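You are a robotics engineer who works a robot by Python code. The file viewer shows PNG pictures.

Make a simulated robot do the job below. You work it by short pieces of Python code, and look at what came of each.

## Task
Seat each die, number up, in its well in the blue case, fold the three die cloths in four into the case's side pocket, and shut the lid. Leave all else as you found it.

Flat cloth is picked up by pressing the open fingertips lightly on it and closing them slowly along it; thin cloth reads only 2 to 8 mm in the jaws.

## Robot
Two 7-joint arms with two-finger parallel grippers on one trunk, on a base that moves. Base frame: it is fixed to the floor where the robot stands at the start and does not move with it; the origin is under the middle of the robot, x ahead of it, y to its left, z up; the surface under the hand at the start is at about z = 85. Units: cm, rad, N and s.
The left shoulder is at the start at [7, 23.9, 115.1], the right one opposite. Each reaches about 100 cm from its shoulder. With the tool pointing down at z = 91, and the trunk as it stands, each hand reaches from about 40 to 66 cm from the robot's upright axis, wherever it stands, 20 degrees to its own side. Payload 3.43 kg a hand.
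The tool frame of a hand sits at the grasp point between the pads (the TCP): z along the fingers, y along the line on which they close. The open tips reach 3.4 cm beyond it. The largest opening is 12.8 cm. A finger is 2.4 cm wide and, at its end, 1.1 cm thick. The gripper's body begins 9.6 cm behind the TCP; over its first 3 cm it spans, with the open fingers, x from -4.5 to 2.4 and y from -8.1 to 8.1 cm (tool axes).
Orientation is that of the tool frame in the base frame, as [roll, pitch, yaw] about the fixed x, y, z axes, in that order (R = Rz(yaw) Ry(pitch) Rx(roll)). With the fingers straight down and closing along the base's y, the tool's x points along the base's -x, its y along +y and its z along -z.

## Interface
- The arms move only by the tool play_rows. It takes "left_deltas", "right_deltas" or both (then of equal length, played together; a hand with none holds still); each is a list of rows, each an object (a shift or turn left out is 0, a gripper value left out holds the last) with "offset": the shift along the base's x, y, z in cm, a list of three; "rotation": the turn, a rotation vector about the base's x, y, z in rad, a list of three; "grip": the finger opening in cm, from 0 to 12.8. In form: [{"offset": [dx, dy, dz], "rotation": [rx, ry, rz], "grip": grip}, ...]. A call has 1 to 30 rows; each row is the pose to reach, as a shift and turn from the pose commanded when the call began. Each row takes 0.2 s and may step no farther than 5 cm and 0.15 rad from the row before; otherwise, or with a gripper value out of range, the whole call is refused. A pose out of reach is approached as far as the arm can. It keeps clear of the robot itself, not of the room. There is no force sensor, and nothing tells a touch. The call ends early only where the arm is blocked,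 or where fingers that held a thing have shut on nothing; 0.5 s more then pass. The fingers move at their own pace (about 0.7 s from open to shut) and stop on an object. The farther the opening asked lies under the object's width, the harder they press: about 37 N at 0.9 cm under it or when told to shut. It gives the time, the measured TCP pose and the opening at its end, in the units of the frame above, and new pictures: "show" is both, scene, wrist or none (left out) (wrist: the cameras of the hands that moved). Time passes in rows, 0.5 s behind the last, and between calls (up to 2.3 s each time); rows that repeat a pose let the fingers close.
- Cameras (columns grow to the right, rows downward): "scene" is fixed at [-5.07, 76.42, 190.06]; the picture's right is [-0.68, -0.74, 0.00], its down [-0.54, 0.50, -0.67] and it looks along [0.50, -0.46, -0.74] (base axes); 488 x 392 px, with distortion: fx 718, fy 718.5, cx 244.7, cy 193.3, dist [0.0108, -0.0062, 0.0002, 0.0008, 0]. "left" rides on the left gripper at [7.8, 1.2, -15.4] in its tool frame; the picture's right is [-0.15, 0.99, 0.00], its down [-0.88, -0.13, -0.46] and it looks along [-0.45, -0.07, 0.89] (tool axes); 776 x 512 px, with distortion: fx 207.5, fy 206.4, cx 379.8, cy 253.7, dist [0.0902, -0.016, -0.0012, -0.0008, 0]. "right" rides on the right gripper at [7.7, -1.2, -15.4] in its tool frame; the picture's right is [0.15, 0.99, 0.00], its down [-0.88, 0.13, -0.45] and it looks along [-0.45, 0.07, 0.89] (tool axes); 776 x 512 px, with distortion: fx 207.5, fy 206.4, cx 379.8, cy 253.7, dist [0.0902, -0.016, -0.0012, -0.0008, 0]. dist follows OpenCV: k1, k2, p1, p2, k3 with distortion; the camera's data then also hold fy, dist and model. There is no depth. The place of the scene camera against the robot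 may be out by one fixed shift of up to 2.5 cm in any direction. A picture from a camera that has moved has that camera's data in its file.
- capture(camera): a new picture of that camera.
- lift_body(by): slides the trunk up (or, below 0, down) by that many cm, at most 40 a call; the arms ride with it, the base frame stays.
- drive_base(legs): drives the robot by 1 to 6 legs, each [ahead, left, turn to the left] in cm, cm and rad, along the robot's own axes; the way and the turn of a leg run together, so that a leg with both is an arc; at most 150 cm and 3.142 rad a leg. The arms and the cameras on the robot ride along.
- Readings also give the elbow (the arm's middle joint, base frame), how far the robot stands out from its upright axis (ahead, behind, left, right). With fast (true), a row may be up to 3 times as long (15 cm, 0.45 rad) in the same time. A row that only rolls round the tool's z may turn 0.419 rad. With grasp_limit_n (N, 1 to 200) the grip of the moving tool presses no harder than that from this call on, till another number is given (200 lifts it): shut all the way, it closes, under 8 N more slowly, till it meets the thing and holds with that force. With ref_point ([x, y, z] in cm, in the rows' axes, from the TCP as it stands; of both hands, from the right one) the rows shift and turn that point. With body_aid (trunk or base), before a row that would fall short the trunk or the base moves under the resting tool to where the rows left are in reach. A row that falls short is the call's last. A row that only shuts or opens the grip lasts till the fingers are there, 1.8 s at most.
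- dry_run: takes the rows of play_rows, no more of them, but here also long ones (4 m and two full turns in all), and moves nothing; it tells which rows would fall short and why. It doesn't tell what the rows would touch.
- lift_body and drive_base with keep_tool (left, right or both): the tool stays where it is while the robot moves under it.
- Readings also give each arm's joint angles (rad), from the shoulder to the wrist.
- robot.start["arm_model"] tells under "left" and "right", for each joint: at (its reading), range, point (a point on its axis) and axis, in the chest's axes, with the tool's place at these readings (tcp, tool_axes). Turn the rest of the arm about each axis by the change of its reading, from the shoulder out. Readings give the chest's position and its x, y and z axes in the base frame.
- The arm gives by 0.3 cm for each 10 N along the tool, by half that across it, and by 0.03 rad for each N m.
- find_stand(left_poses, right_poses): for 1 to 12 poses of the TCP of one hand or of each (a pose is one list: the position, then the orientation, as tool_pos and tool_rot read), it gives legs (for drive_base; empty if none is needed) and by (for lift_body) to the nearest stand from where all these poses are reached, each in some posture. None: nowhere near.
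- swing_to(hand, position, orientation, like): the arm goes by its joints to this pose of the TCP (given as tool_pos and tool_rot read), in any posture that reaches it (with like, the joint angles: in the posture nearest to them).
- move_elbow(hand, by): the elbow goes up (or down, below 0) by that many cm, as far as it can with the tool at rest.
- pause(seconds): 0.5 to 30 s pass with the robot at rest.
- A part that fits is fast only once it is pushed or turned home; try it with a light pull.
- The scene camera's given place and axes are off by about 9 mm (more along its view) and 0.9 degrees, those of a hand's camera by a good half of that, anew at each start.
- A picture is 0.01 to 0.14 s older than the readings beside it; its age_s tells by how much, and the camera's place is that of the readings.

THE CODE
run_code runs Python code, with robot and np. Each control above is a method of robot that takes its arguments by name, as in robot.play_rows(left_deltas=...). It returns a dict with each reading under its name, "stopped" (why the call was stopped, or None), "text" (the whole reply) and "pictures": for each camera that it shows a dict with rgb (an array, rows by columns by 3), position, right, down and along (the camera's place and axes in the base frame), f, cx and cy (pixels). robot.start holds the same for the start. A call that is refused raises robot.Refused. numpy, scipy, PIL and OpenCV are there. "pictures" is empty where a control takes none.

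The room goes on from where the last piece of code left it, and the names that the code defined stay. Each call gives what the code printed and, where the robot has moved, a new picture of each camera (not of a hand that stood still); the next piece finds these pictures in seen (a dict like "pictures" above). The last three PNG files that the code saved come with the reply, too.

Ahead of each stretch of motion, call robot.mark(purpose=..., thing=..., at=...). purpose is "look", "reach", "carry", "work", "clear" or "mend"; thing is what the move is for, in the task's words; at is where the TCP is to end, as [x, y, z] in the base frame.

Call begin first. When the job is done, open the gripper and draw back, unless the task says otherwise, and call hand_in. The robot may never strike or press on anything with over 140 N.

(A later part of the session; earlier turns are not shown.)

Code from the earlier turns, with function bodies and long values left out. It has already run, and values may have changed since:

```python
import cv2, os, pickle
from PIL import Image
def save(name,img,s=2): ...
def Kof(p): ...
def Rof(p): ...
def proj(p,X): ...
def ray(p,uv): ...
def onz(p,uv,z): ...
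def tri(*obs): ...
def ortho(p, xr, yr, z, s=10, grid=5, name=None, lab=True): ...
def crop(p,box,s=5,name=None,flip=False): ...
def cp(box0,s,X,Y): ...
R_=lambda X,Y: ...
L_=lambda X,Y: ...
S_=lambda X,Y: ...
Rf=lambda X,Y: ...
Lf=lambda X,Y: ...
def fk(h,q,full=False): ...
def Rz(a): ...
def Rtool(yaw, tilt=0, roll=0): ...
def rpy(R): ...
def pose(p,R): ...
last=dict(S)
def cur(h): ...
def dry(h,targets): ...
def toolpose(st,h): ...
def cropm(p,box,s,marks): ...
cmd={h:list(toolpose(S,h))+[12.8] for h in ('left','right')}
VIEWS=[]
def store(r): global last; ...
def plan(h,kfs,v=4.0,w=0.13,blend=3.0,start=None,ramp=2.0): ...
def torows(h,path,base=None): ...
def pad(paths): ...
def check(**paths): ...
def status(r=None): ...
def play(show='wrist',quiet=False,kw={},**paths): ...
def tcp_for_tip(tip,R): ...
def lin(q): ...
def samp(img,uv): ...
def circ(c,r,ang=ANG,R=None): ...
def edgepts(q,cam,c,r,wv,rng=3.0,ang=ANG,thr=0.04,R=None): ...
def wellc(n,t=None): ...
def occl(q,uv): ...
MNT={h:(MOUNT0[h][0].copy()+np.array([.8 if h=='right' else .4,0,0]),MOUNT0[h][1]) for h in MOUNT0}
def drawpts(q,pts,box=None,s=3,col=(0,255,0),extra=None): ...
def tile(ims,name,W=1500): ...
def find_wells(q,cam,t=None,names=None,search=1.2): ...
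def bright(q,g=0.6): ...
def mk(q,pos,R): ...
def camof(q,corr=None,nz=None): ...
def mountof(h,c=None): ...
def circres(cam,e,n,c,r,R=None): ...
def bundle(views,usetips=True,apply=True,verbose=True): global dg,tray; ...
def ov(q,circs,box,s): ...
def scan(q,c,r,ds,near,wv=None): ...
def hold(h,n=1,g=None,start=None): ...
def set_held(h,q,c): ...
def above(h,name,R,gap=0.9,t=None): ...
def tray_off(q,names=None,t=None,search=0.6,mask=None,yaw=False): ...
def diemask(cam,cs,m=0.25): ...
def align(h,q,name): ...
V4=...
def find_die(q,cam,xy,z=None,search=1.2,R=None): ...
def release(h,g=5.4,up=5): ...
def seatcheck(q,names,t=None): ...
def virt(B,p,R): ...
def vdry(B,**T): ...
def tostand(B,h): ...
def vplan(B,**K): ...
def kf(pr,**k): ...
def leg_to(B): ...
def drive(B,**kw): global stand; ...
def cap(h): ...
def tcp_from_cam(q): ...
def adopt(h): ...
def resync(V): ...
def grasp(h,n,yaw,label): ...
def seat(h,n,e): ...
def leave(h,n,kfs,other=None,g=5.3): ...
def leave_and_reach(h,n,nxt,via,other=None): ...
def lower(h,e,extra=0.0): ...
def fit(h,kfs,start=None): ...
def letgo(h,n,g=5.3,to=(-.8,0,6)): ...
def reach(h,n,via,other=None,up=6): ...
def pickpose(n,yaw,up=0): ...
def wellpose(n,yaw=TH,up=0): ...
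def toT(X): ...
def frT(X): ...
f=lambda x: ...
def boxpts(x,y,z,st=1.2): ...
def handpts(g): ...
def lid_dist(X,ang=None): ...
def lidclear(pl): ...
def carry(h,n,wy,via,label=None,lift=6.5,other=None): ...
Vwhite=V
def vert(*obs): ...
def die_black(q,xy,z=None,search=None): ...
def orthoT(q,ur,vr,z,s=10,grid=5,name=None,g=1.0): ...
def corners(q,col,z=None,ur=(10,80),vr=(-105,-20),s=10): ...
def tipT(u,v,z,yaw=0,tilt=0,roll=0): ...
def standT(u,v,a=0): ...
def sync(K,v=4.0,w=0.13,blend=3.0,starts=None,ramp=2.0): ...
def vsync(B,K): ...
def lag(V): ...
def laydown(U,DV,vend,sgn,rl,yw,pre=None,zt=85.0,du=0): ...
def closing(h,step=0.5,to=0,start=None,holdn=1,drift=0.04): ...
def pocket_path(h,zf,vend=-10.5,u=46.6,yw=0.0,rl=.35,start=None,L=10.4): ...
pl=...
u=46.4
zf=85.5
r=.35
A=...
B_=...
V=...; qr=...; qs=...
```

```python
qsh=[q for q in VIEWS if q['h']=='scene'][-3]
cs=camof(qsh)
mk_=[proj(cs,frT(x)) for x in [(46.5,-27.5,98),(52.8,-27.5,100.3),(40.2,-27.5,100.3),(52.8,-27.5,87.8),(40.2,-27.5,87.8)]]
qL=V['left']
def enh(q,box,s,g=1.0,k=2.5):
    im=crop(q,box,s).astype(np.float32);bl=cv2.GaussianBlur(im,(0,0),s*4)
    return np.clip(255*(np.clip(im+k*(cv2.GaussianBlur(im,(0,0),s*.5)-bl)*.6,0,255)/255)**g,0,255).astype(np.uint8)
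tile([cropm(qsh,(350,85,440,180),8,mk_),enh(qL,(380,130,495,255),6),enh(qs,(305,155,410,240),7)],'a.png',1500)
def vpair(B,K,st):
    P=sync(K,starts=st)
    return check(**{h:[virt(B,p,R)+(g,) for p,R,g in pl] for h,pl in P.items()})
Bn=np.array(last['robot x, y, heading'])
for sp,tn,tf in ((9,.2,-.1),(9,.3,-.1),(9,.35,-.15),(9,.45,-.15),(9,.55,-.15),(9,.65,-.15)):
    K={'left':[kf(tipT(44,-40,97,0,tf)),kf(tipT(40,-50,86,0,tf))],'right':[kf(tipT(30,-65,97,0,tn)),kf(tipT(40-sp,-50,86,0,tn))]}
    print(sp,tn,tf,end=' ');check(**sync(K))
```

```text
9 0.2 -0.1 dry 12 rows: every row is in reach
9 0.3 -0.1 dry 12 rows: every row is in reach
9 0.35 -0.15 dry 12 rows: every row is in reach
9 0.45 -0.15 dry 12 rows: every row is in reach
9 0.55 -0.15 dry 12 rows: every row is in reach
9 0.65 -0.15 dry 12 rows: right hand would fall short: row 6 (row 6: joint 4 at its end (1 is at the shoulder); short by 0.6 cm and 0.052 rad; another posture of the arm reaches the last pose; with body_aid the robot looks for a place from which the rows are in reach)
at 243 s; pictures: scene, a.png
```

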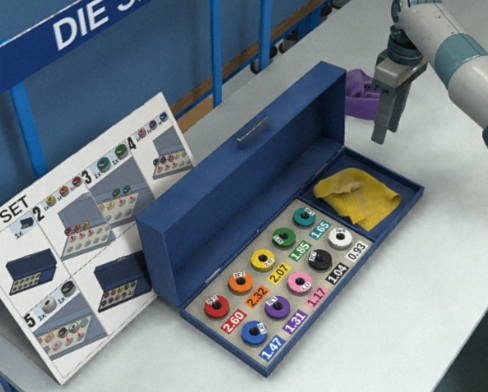

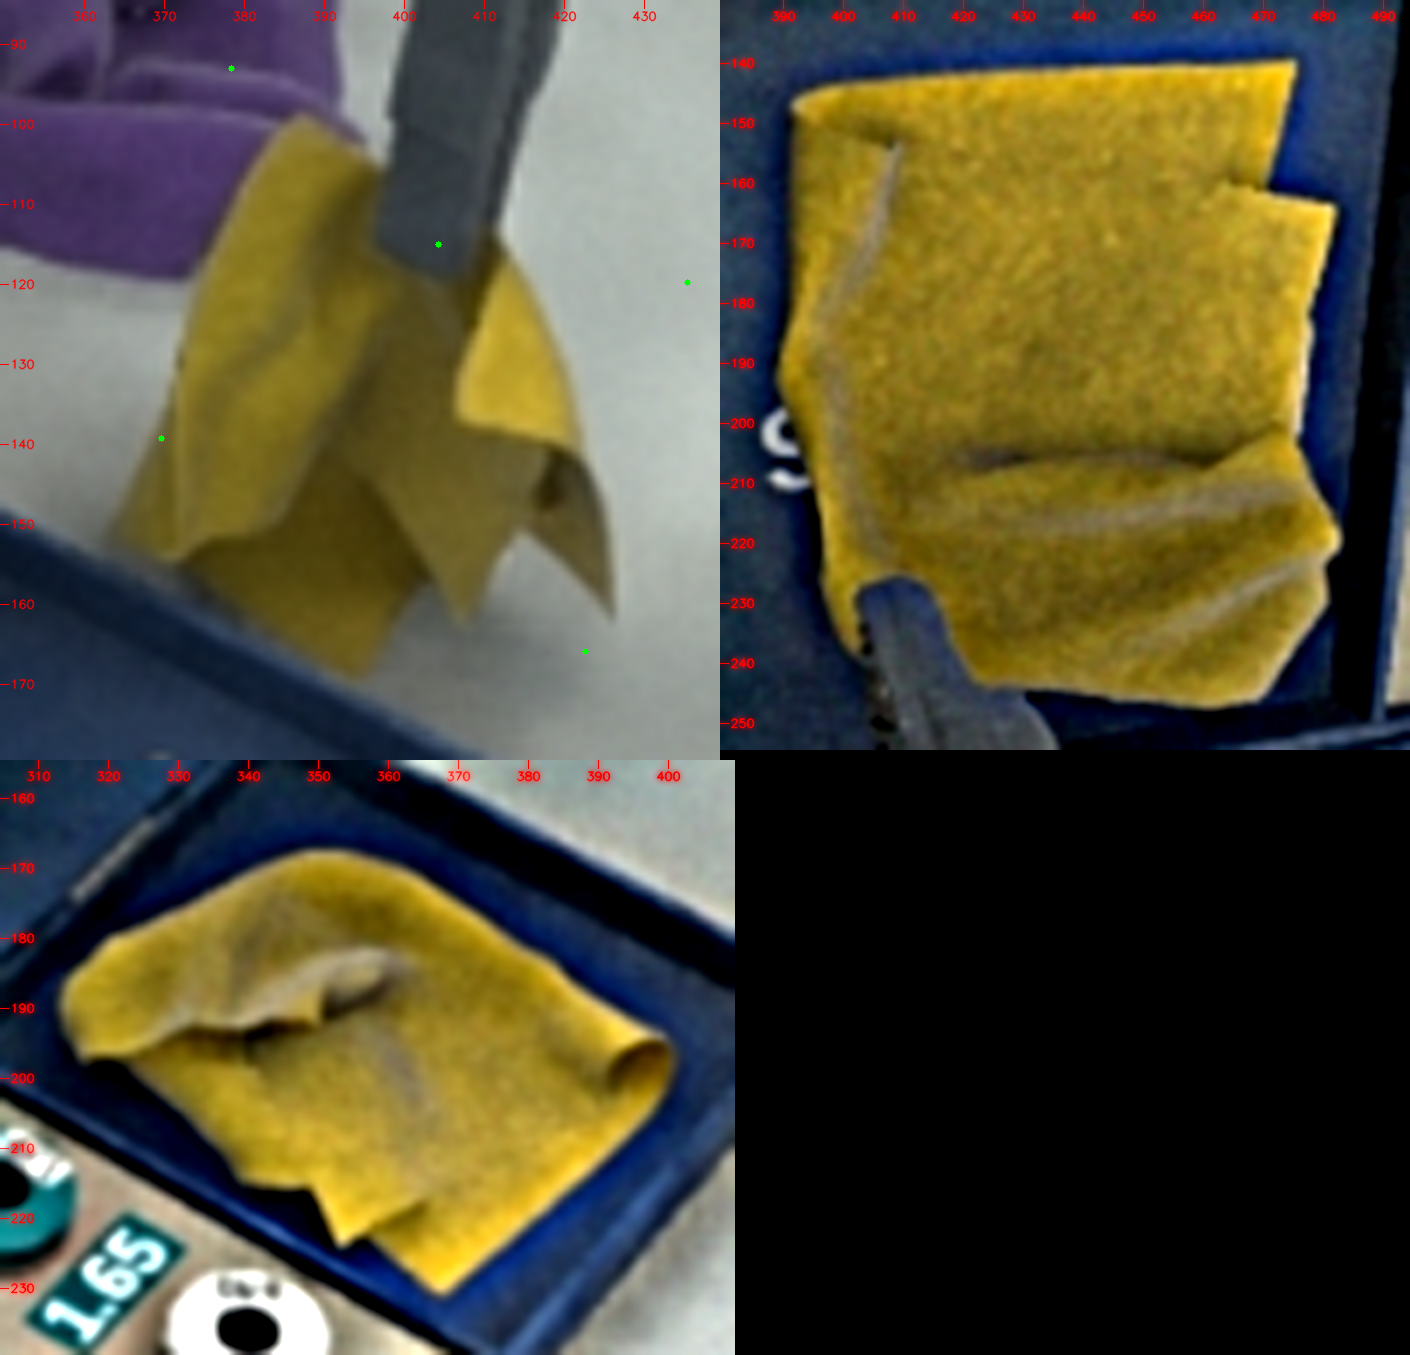

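```python
def enhI(im,s,k=2.0):
    im=im.astype(np.float32);bl=cv2.GaussianBlur(im,(0,0),s*4)
    return np.clip(im+k*(cv2.GaussianBlur(im,(0,0),s*.5)-bl)*.6,0,255).astype(np.uint8)
qprev=[q for q in VIEWS if q['h']=='left'][-2]
tile([enhI(orthoT(qq,(37,47),(-20,-4),85.7,45,1),5) for qq in (qL,qprev)]+[enhI(orthoT(qs,(37,47),(-20,-4),85.7,45,1),8)],'a.png')
# floor height from the lettering seen from two sides
qa=V4['left'];qb_=Vwhite['right']
for z in np.arange(84.9,86.1,.1):
    a=orthoT(qa,(44,50),(-13,-6),z,10,0).mean(2);b=orthoT(qb_,(44,50),(-13,-6),z,10,0).mean(2)
    print('%.1f %.3f'%(z,np.corrcoef(a.ravel(),b.ravel())[0,1]),end=' | ')
print(tri((camof(qL),(475.7,140)),(camof(qs),(367.5,230.6)),(camof(qr),(687.5,349))))
print(toT(tri((camof(qL),(475.7,140)),(camof(qs),(367.5,230.6)),(camof(qr),(687.5,349)))[0]))
```

```text
84.9 0.171 | 85.0 0.150 | 85.1 0.169 | 85.2 0.215 | 85.3 0.238 | 85.4 0.345 | 85.5 0.661 | 85.6 0.876 | 85.7 0.675 | 85.8 0.437 | 85.9 0.396 | 86.0 0.413 | (array([41.17, -1.5 , 85.71]), [array([-0.6,  0.3]), array([0.2, 0.5]), array([0.5, 0.6])])
[40.53 -7.42 85.71]
at 243 s; pictures: a.png
```

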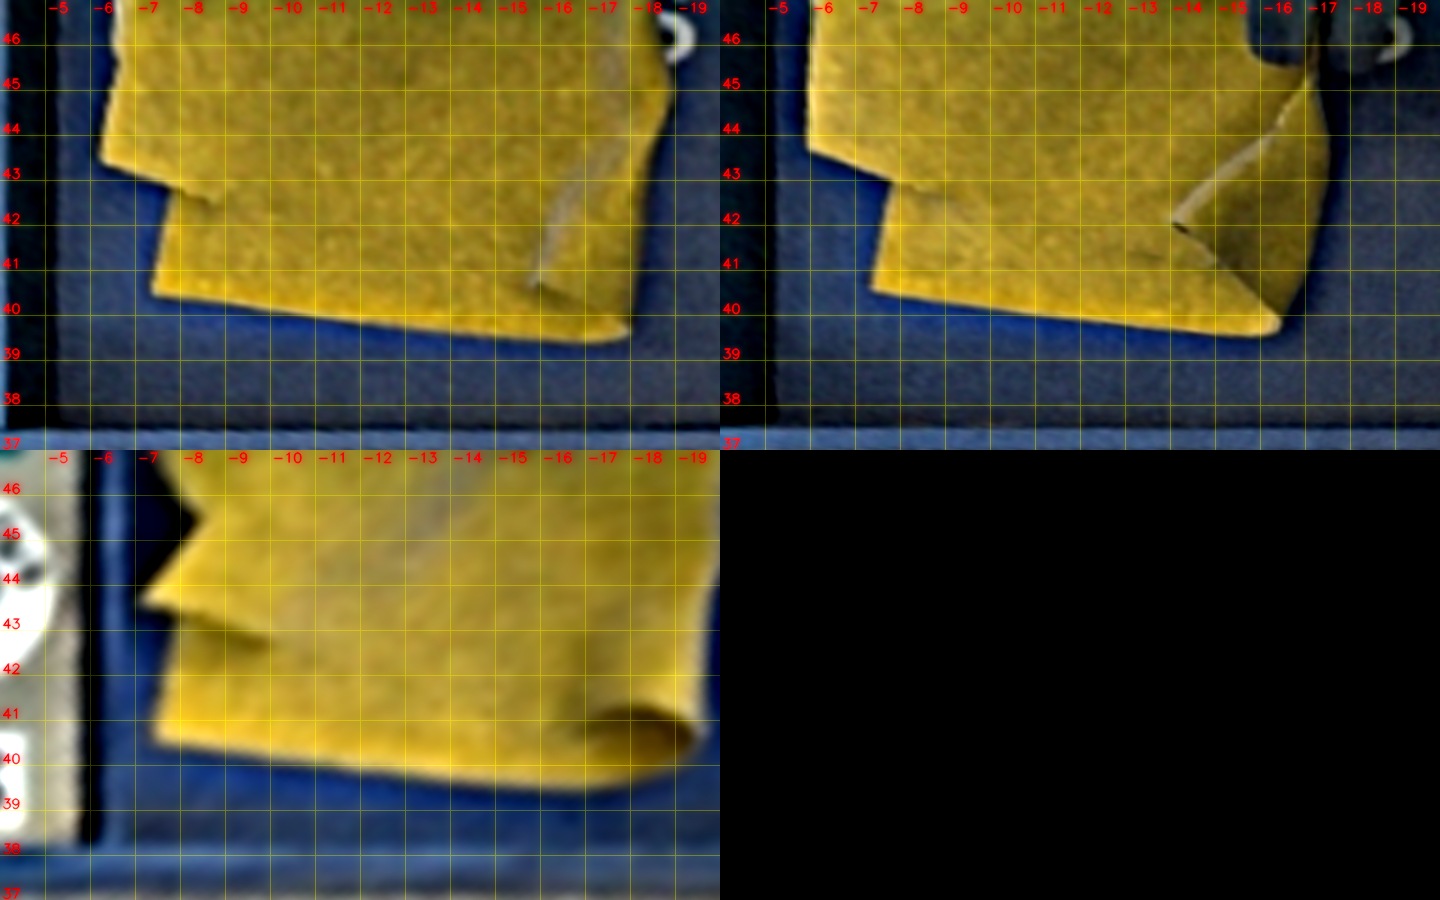

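```python
yw=-.15;c=(40.55,-10.15)
pl=plan('left',[kf(tipT(c[0]+1,c[1]-2,92,yw),g=3.4),kf(tipT(*c,88.5,yw),v=2),kf(tipT(*c,86.3,yw),v=1.2,b=0),kf(tipT(*c,85.55,yw),v=.4)],blend=2)
cl=closing('left',.68,start=pl[-1],drift=0.0)
for tl,z in ((0,118),(0.2,122),(.35,122),(.5,122)):
    up=plan('left',[kf(tipT(c[0],c[1],92,yw)),kf(tipT(37,-20,108,0,tl/2)),kf(tipT(30,-40,z,0,tl))],start=cl[-1])
    print(tl,z,end=' ');check(left=pl+up)
for p in [(30,-40,122),(30,-40,97),(30,-40,86),(38,-35,120),(38,-35,97),(38,-30,97),(45,-35,120)]: print(p,proj(camof(qs),frT(p)),proj(camof(qr),frT(p)))
```

```text
0 118 dry 26 rows: every row is in reach
0.2 122 dry 26 rows: every row is in reach
0.35 122 dry 26 rows: every row is in reach
0.5 122 dry 26 rows: every row is in reach
(30, -40, 122) [549.79  11.72] [-1000. -1000.]
(30, -40, 97) [508.65 121.14] [611.03 335.67]
(30, -40, 86) [493.8  160.74] [543.84 281.68]
(38, -35, 120) [490.63  17.85] [-1000. -1000.]
(38, -35, 97) [460.04 117.29] [610.18 382.06]
(38, -30, 97) [448.18 130.59] [647.32 387.31]
(45, -35, 120) [454.29   3.72] [-1000. -1000.]
at 243 s; pictures: scene
```

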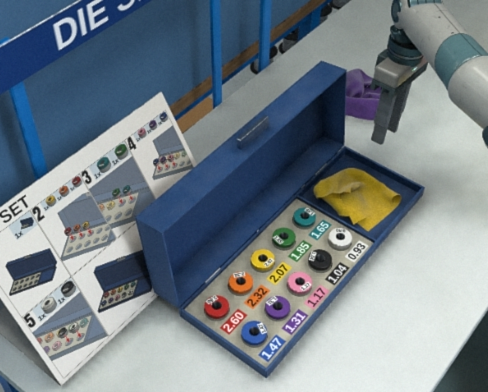

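```python
robot.mark(purpose='mend',thing='yellow die cloth',at=list(map(float,pl[-1][0])))
V=play(quiet=True,left=pl);lag(V);print(last['time'])
V=play(quiet=True,left=closing('left',.68,drift=0.06));lag(V);print(last['time'])
qs=cap('scene')
tile([crop(bright(V['left'],.8),(300,180,460,330),5),crop(qs,(310,150,430,260),6)],'a.png',1600)
```

```text
left tip [ 40.5  -10.17  85.84] cmd [ 40.55 -10.15  85.55] lag [-0.05 -0.02  0.29] rot [ 1.  2. -1.] open 3.41 elb [ 10.42   4.24 119.8 ]
245.4
left tip [ 40.38 -10.19  85.85] cmd [ 40.25 -10.11  85.55] lag [ 0.13 -0.09  0.3 ] rot [ 2. -6.  0.] open 0.19 elb [ 10.15   4.48 119.7 ]
247.8
at 248 s; pictures: scene, left, a.png
```

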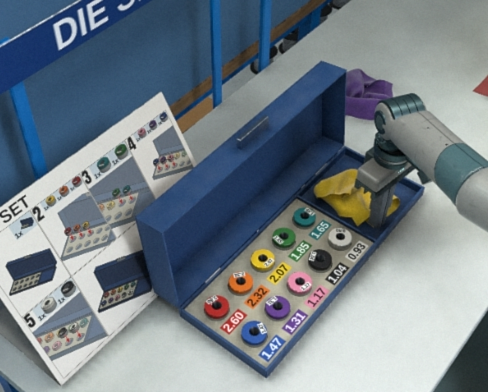

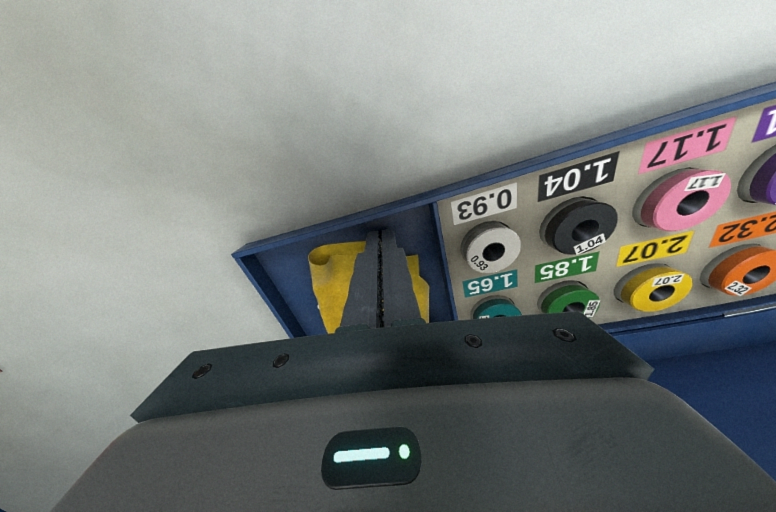

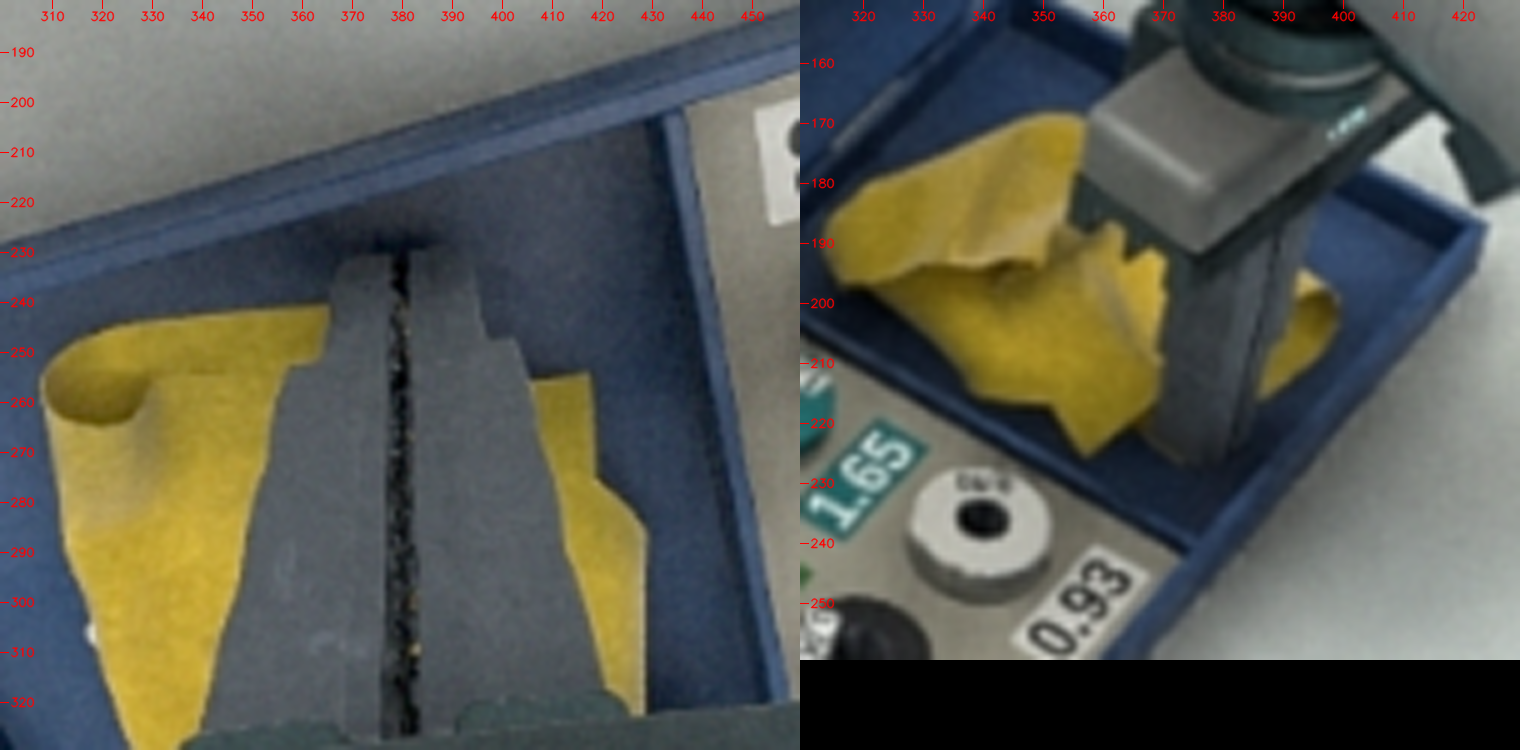

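```python
up=plan('left',[kf(tipT(40.2,-10.3,91,yw),v=1.5),kf(tipT(39.5,-14,104,-.05,.05),v=2.5),kf(tipT(36,-30,119,0,.1),v=3),kf(tipT(36,-36,121,0,.1),v=2)])
if check(left=up):
    robot.mark(purpose='mend',thing='yellow die cloth',at=list(map(float,up[-1][0])))
    V=play(quiet=True,left=up);lag(V);print(last['time'])
    qs=cap('scene');qr=cap('right')
    tile([crop(bright(V['left'],.8),(300,120,470,290),4),crop(qs,(380,0,488,200),5),crop(bright(qr,.8),(500,220,776,512),3)],'a.png',1600)
```

```text
dry 22 rows: every row is in reach
left tip [ 35.99 -36.05 121.02] cmd [ 36. -36. 121.] lag [-0.01 -0.05  0.02] rot [ 1. -3. -2.] open 0.19 elb [ 14.46  -8.98 139.5 ]
252.6
at 254 s; pictures: scene, left, a.png
```

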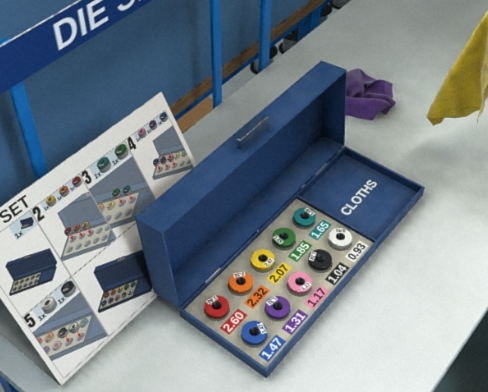

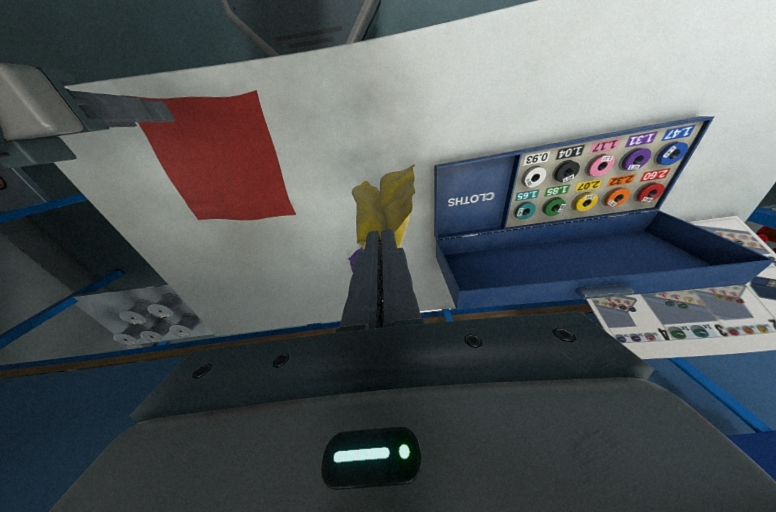

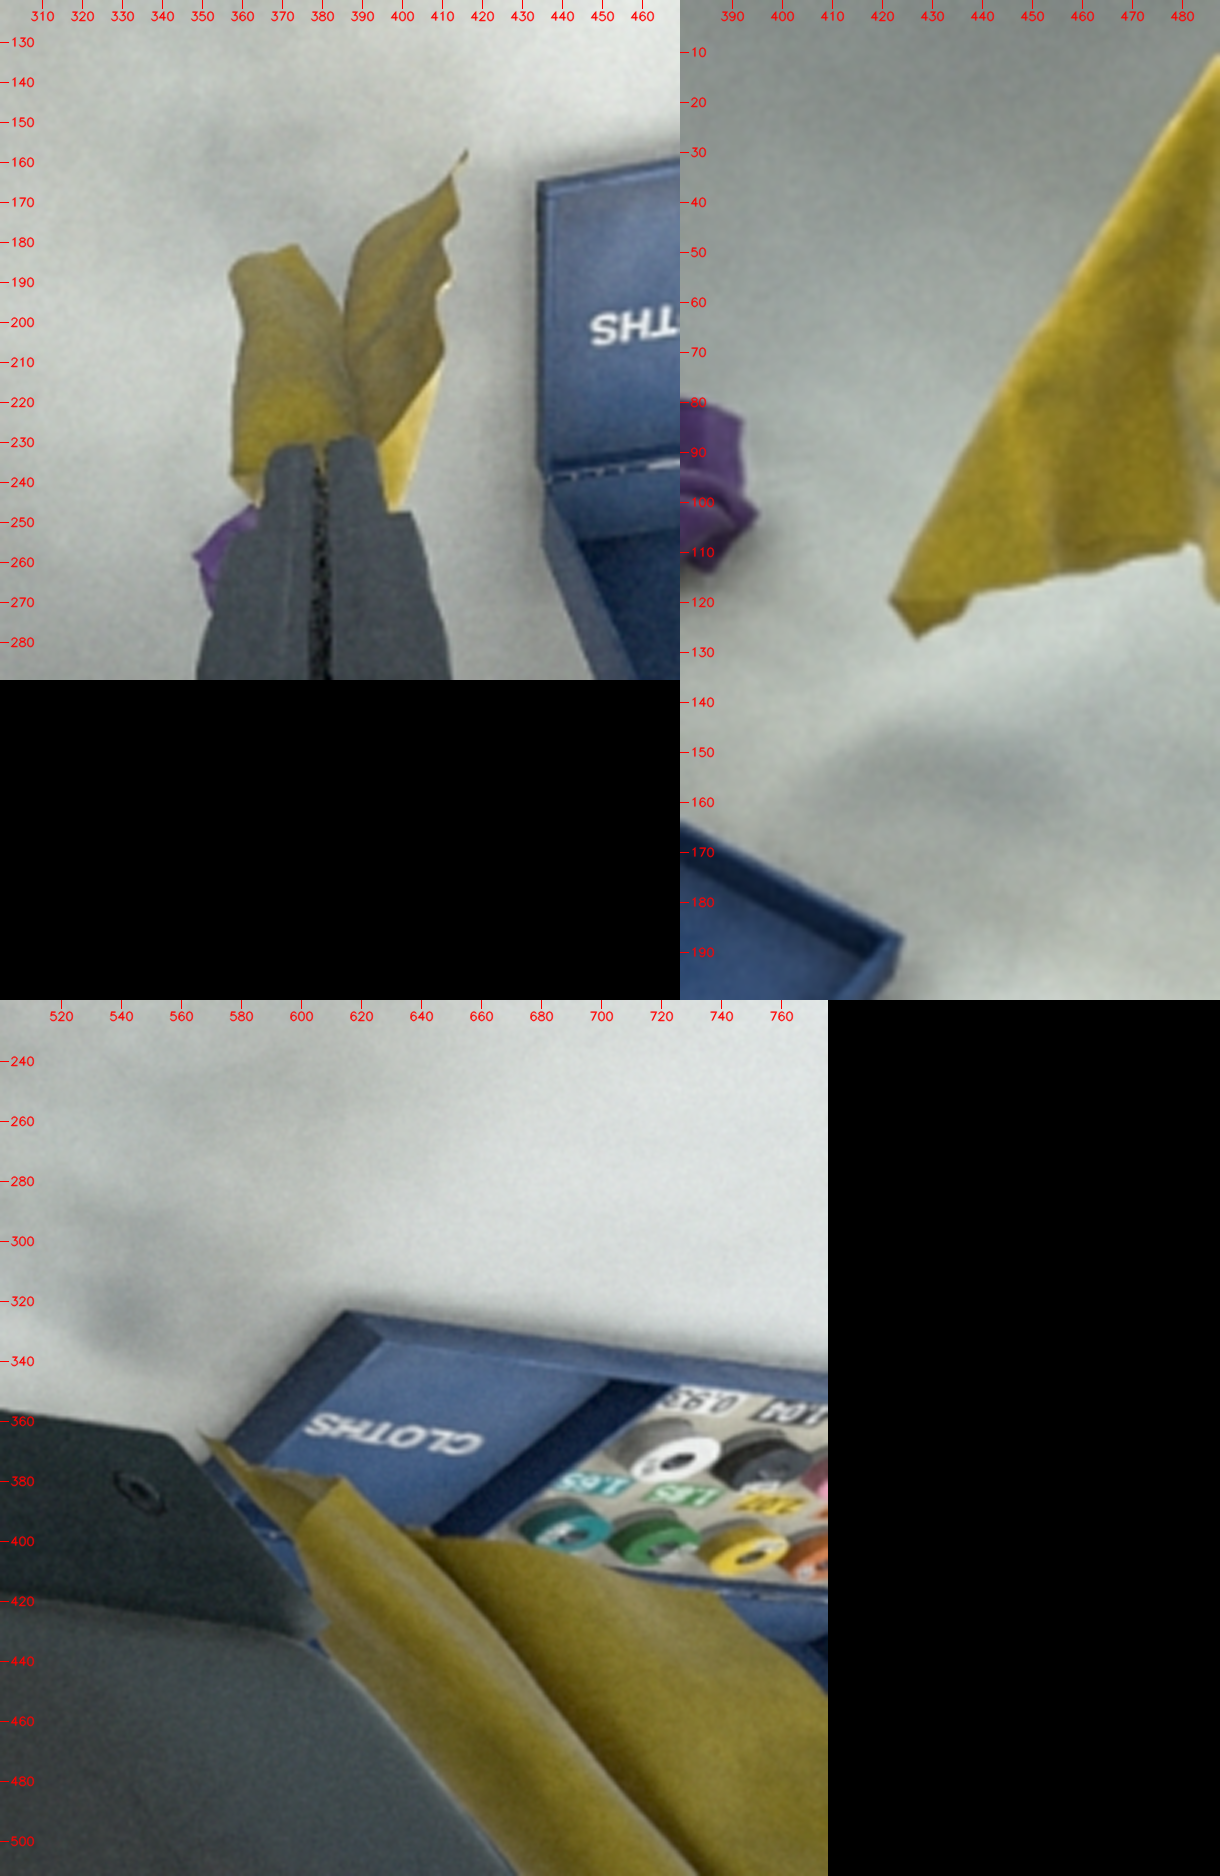

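```python
def caps(): return {h:cap(h) for h in ('left','right','scene')}
C=caps()
tile([crop(bright(C['left'],.8),(310,130,460,280),5),crop(C['scene'],(380,0,488,170),5),crop(bright(C['right'],.8),(520,280,776,512),3)],'a.png',1600)
```

```text
at 258 s; pictures: a.png
```

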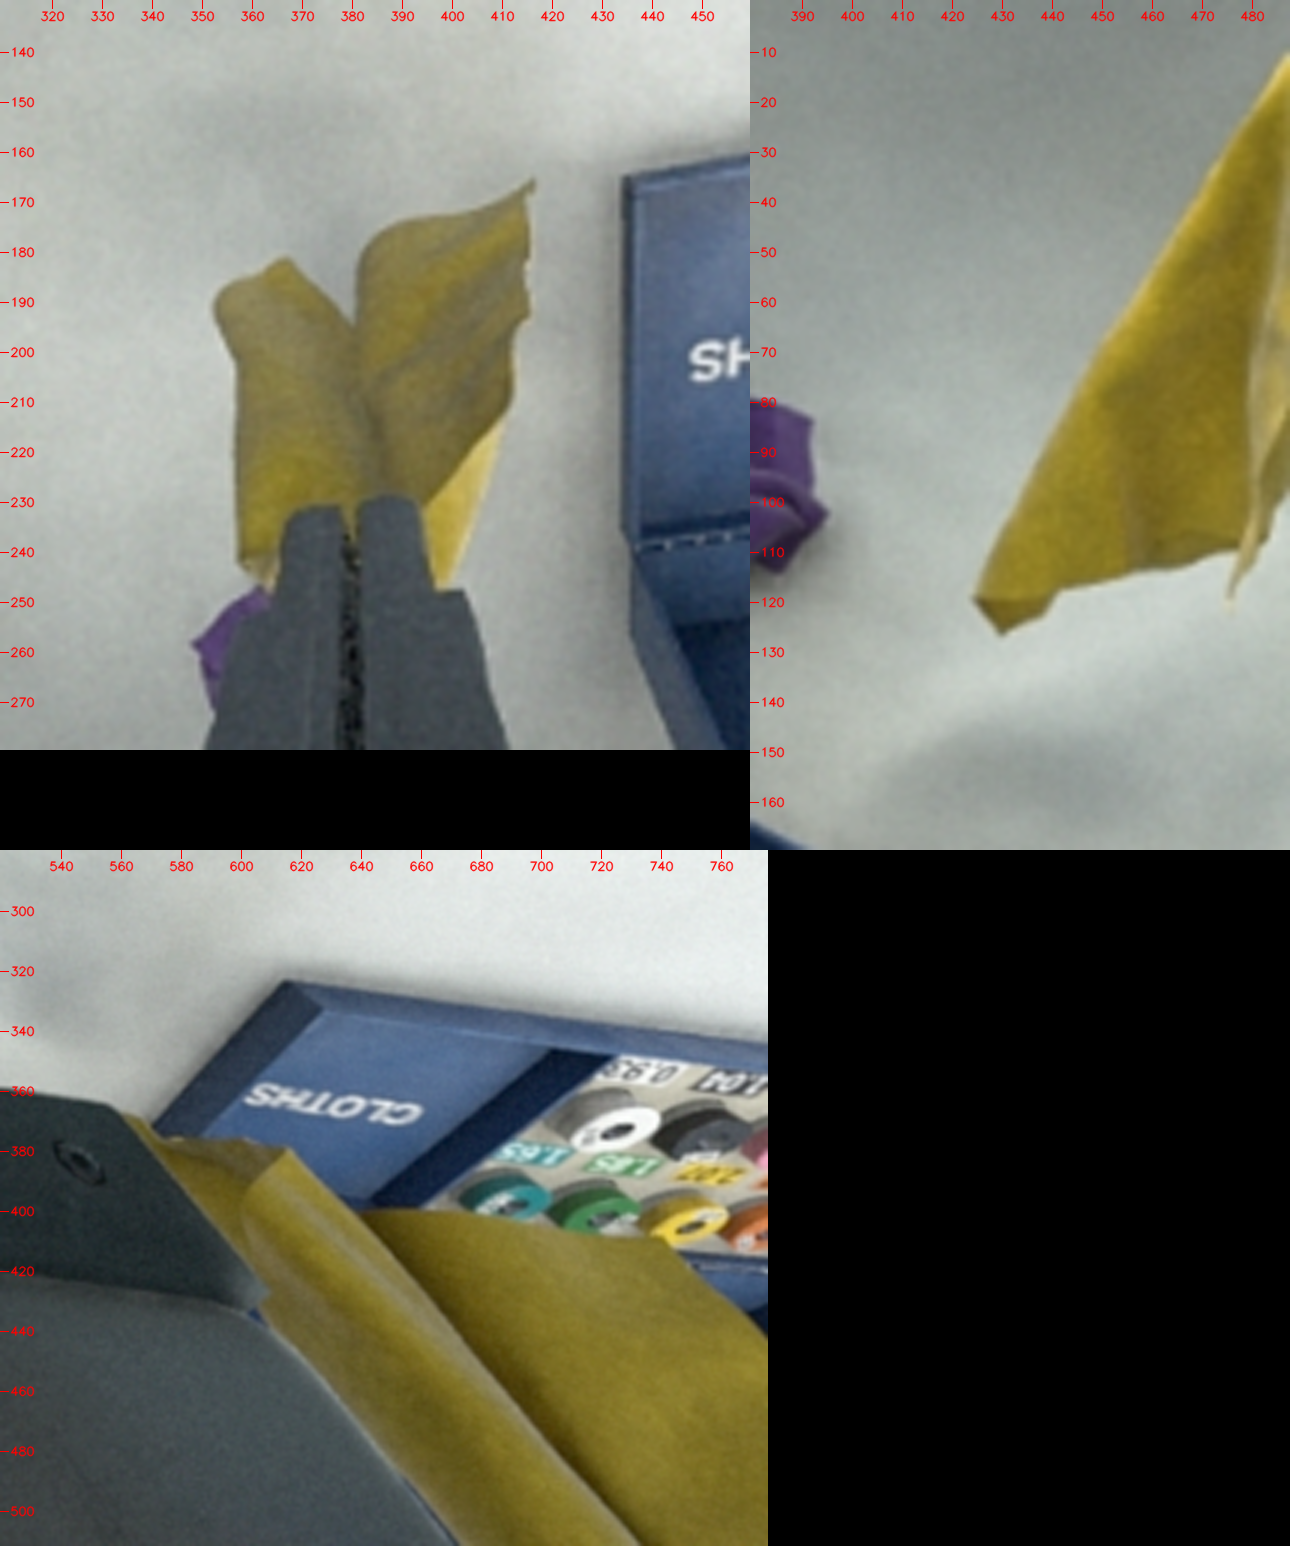

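```python
def triT(C,**o):
    X,e=tri(*[(camof(C[h]),np.array(u,float)) for h,u in o.items()]);print(toT(X),'dist to tip %.1f'%np.linalg.norm(X-(cmd['left'][0]+3.4*cmd['left'][1][:,2])),e);return toT(X)
triT(C,left=(416.5,165),scene=(475.5,121.5));triT(C,left=(416.5,165),right=(740,409));triT(C,left=(367,181),right=(616,379));triT(C,scene=(429.5,126),right=(560,367));triT(C,scene=(424.5,119),right=(560,367))
triT(C,left=(411,211),scene=(479,70))
```

```text
[ 33.34 -29.55 102.23] dist to tip 20.0 [array([0.1, 0.4]), array([0.3, 0.2])]
[ 33.16 -29.49 102.13] dist to tip 20.2 [array([ 0.3, -1. ]), array([-1.4,  0.8])]
[ 35.14 -38.04  98.82] dist to tip 22.3 [array([ 0.2, -0.7]), array([-0.8,  0.7])]
[ 43.3  -34.69  91.63] dist to tip 30.3 [array([0.5, 1. ]), array([-0.3,  1.3])]
[ 44.12 -34.73  92.02] dist to tip 30.1 [array([2.4, 4.8]), array([-1.2,  6.6])]
[ 36.73 -31.95 111.46] dist to tip 10.4 [array([-0.3, -3.1]), array([-1.7, -1.5])]
at 258 s; pictures: none, as the robot has not moved
```

```python
K={'left':[kf(tipT(36,-36,121,.5,.05)),kf(tipT(36,-36,121,1.05,0))],'right':[kf(tipT(21,-52,104,0,.35),g=6),kf(tipT(21.5,-35.5,105,0,.7))]}
P=sync(K,w=.075,v=3,blend=6,ramp=3)
K2={'left':[kf(tipT(36,-36,121,1.05,0)),kf(tipT(38,-34,118,2.0,0)),kf(tipT(42,-28,112,np.pi,0)),kf(tipT(42,-55,86,np.pi,0))],'right':[kf(tipT(30.5,-35,101,0,.7)),kf(tipT(25,-33,108,0,.4)),kf(tipT(21,-28,112,0,0)),kf(tipT(21,-55,86,0,0,.35))]}
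P2=sync(K2,starts={h:P[h][-1] for h in P})
if check(**{h:P[h]+P2[h] for h in P}):
    robot.mark(purpose='mend',thing='yellow die cloth',at=list(map(float,tipT(30.5,-35,101,0,.7)[0])))
    V=play(quiet=True,show='none',**P)
```

```text
dry 48 rows: every row is in reach
at 264 s; pictures: scene, right, left
```

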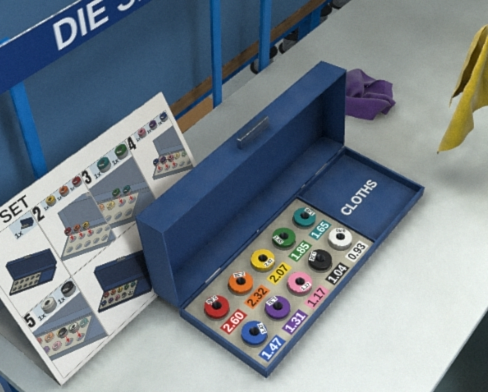

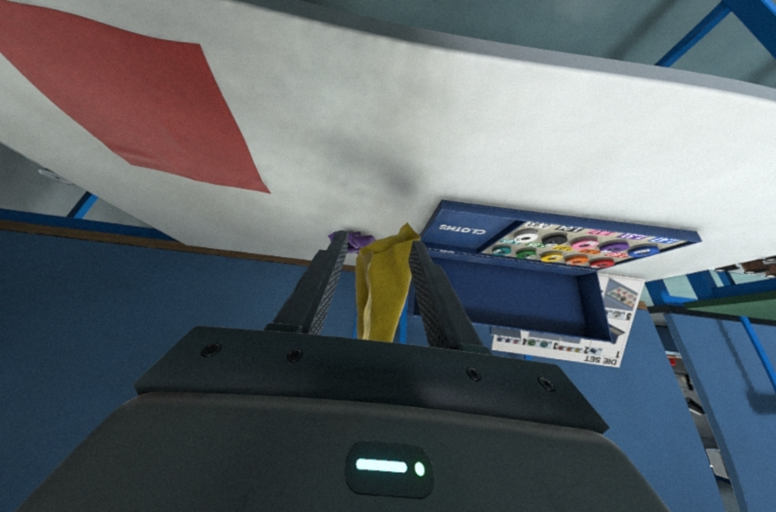

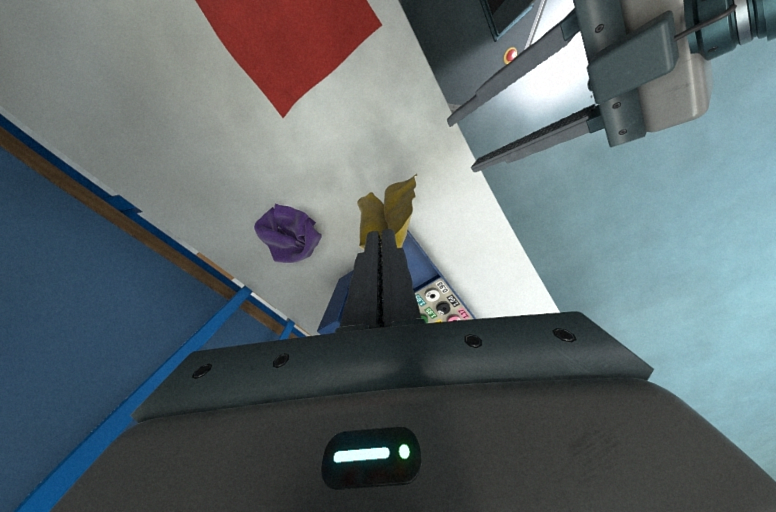

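```python
C0_={h:adopt(h) for h in('left','right')}
C=caps()
tile([crop(bright(C['left'],.8),(340,150,440,260),7),crop(bright(C['right'],.7),(325,205,445,345),6),crop(bright(C0_['left'],.8),(340,150,440,260),7),crop(C['scene'],(420,40,488,170),5)],'a.png',1600)
```

```text
at 264 s; pictures: a.png
```

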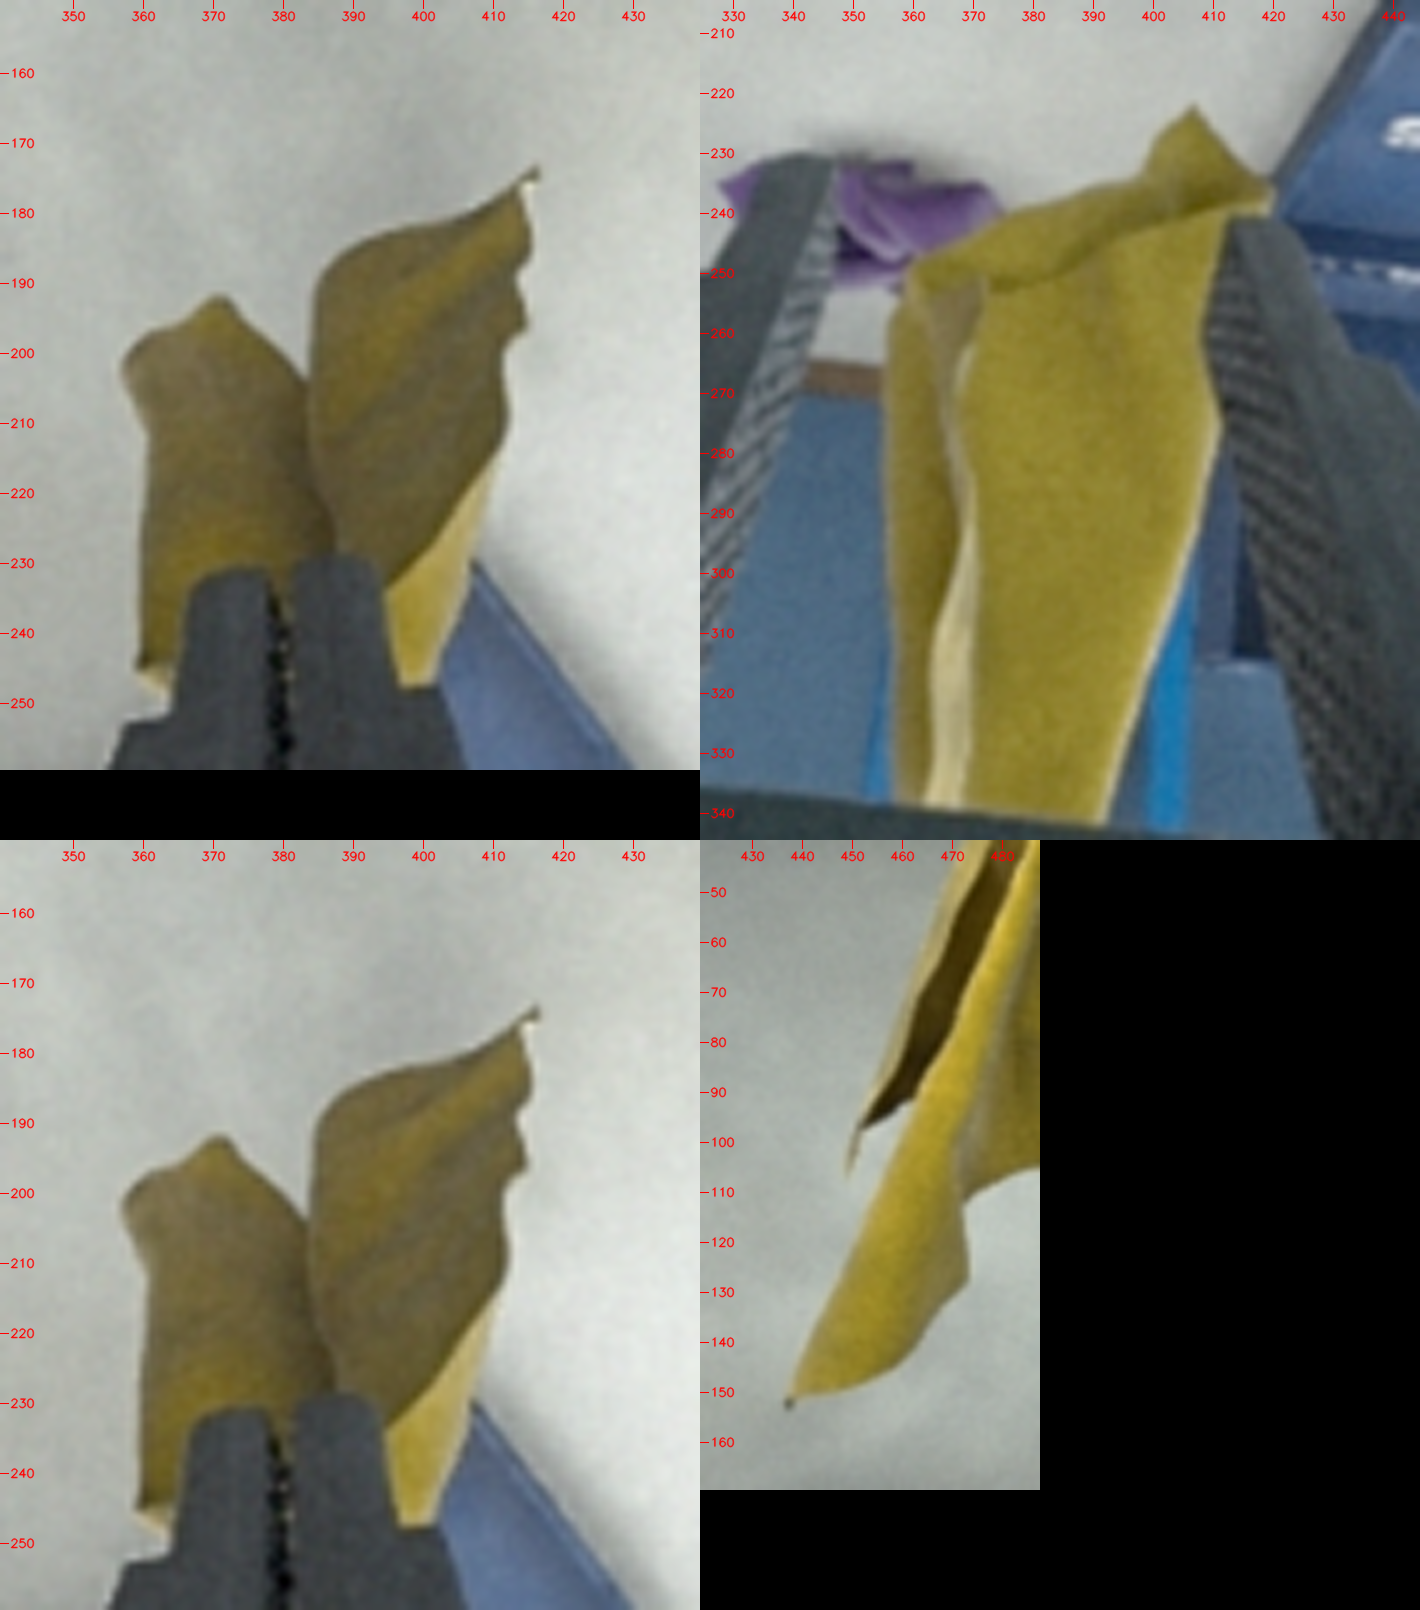

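```python
c1=triT(C,left=(416.3,173.5),right=(372,250.5))
triT(C,left=(416.3,173.5),right=(361,252))
triT(C,left=(415,185),right=(367,268));triT(C,left=(414.5,196),right=(369,290));triT(C,left=(385,188),right=(361,250));triT(C,left=(371,192),right=(360,250))
triT(C,scene=(437.5,152.5),right=(407,222));triT(C,scene=(449,106.5),right=(420,236))
# hand shape seen from the left camera
cl=camof(C['left']);p,R=tcp_from_cam(C['right'])
im=crop(C['left'],(440,0,776,190),4)
for X,col in ((boxpts((4,11),(-3.5,3.5),(-20,-14),7),(255,0,0)),(boxpts((-5.2,3.0),(-8.3,8.3),(-16.5,-12.6),20),(0,255,0)),(np.array([MNT['right'][0]]),(255,255,0))):
    for uv in proj(cl,X@R.T+p): cv2.circle(im,(int((uv[0]-440+.5)*4),int((uv[1]+.5)*4)),4,col,-1)
Image.fromarray(im).save('a.png')
```

```text
[ 28.49 -36.   102.47] dist to tip 20.0 [array([0., 0.]), array([-0., -0.])]
[ 28.48 -36.77 103.04] dist to tip 19.5 [array([-2. , -3.8]), array([4.7, 1.6])]
[ 29.7  -35.74 104.74] dist to tip 17.4 [array([-2. , -3.5]), array([4.3, 1.5])]
[ 30.75 -35.07 107.46] dist to tip 14.6 [array([-2.4, -3.6]), array([4.4, 1.7])]
[ 34.04 -37.36 100.28] dist to tip 20.9 [array([-0.8, -1.4]), array([1.7, 0.5])]
[ 36.66 -37.92  99.12] dist to tip 22.0 [array([0.1, 0.2]), array([-0.2, -0.1])]
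[ 38.63 -29.52  90.91] dist to tip 30.9 [array([0.1, 0.5]), array([-0.3,  0.4])]
[ 37.39 -29.46  98.47] dist to tip 23.5 [array([ 2.4, 21.2]), array([-13.5,  18.5])]
at 264 s; pictures: a.png
```

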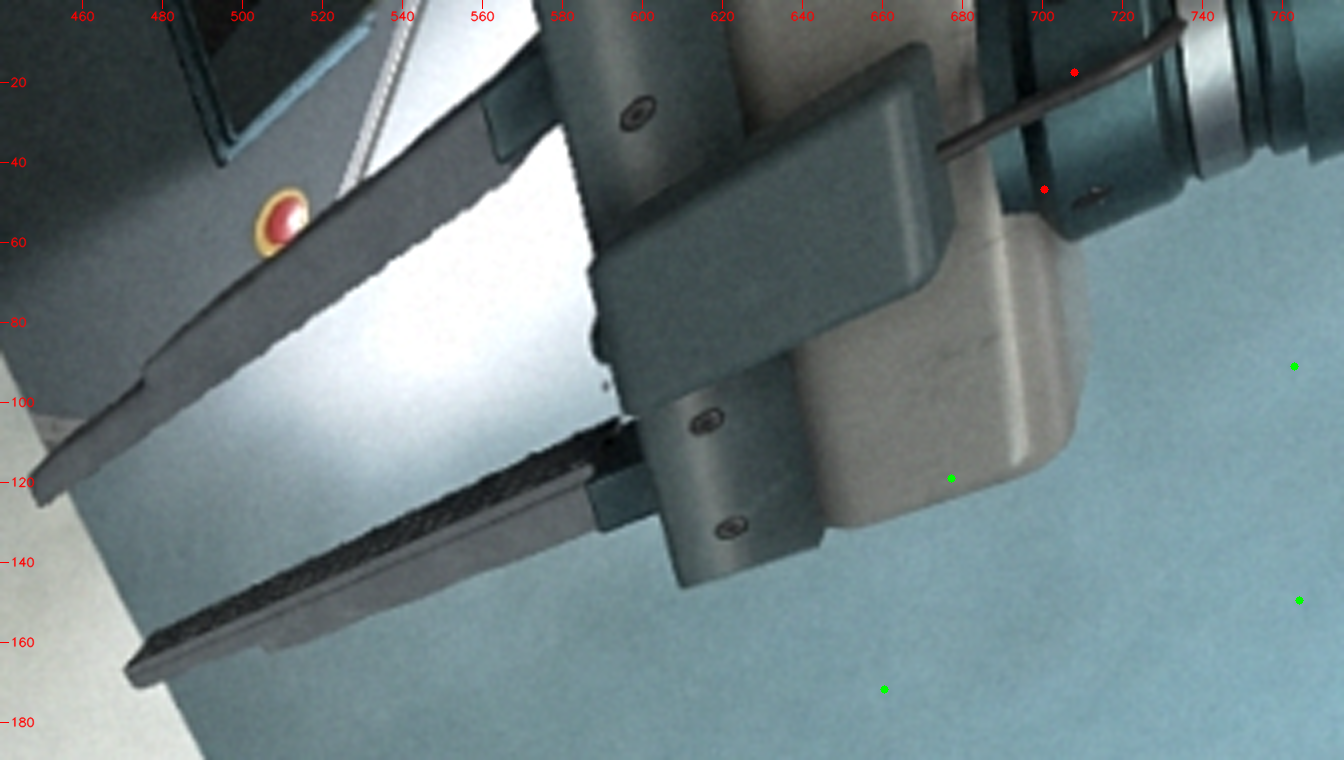

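```python
pl=plan('right',[kf(tipT(27,-36.1,104.2,0,1.0),g=4.5,v=2),kf(tipT(31.1,-36.2,102.1,0,1.0),g=3.6,v=1.5)],blend=1.5)
pl+=closing('right',1.2,start=pl[-1],drift=0.06,holdn=1)
if check(right=pl):
    V=play(quiet=True,right=pl);lag(V);print(last['time'])
    ql=cap('left')
    tile([crop(bright(ql,.8),(340,110,500,260),5),crop(bright(V['right'],.7),(315,175,455,345),5)],'a.png',1600)
```

```text
dry 12 rows: every row is in reach
right tip [ 31.01 -36.31 101.83] cmd [ 31.   -36.2  101.95] lag [ 0.01 -0.11 -0.12] rot [ 1. -2.  1.] open 0.19 elb [ 21.95 -62.22 133.4 ]
267.2
at 267 s; pictures: scene, right, a.png
```

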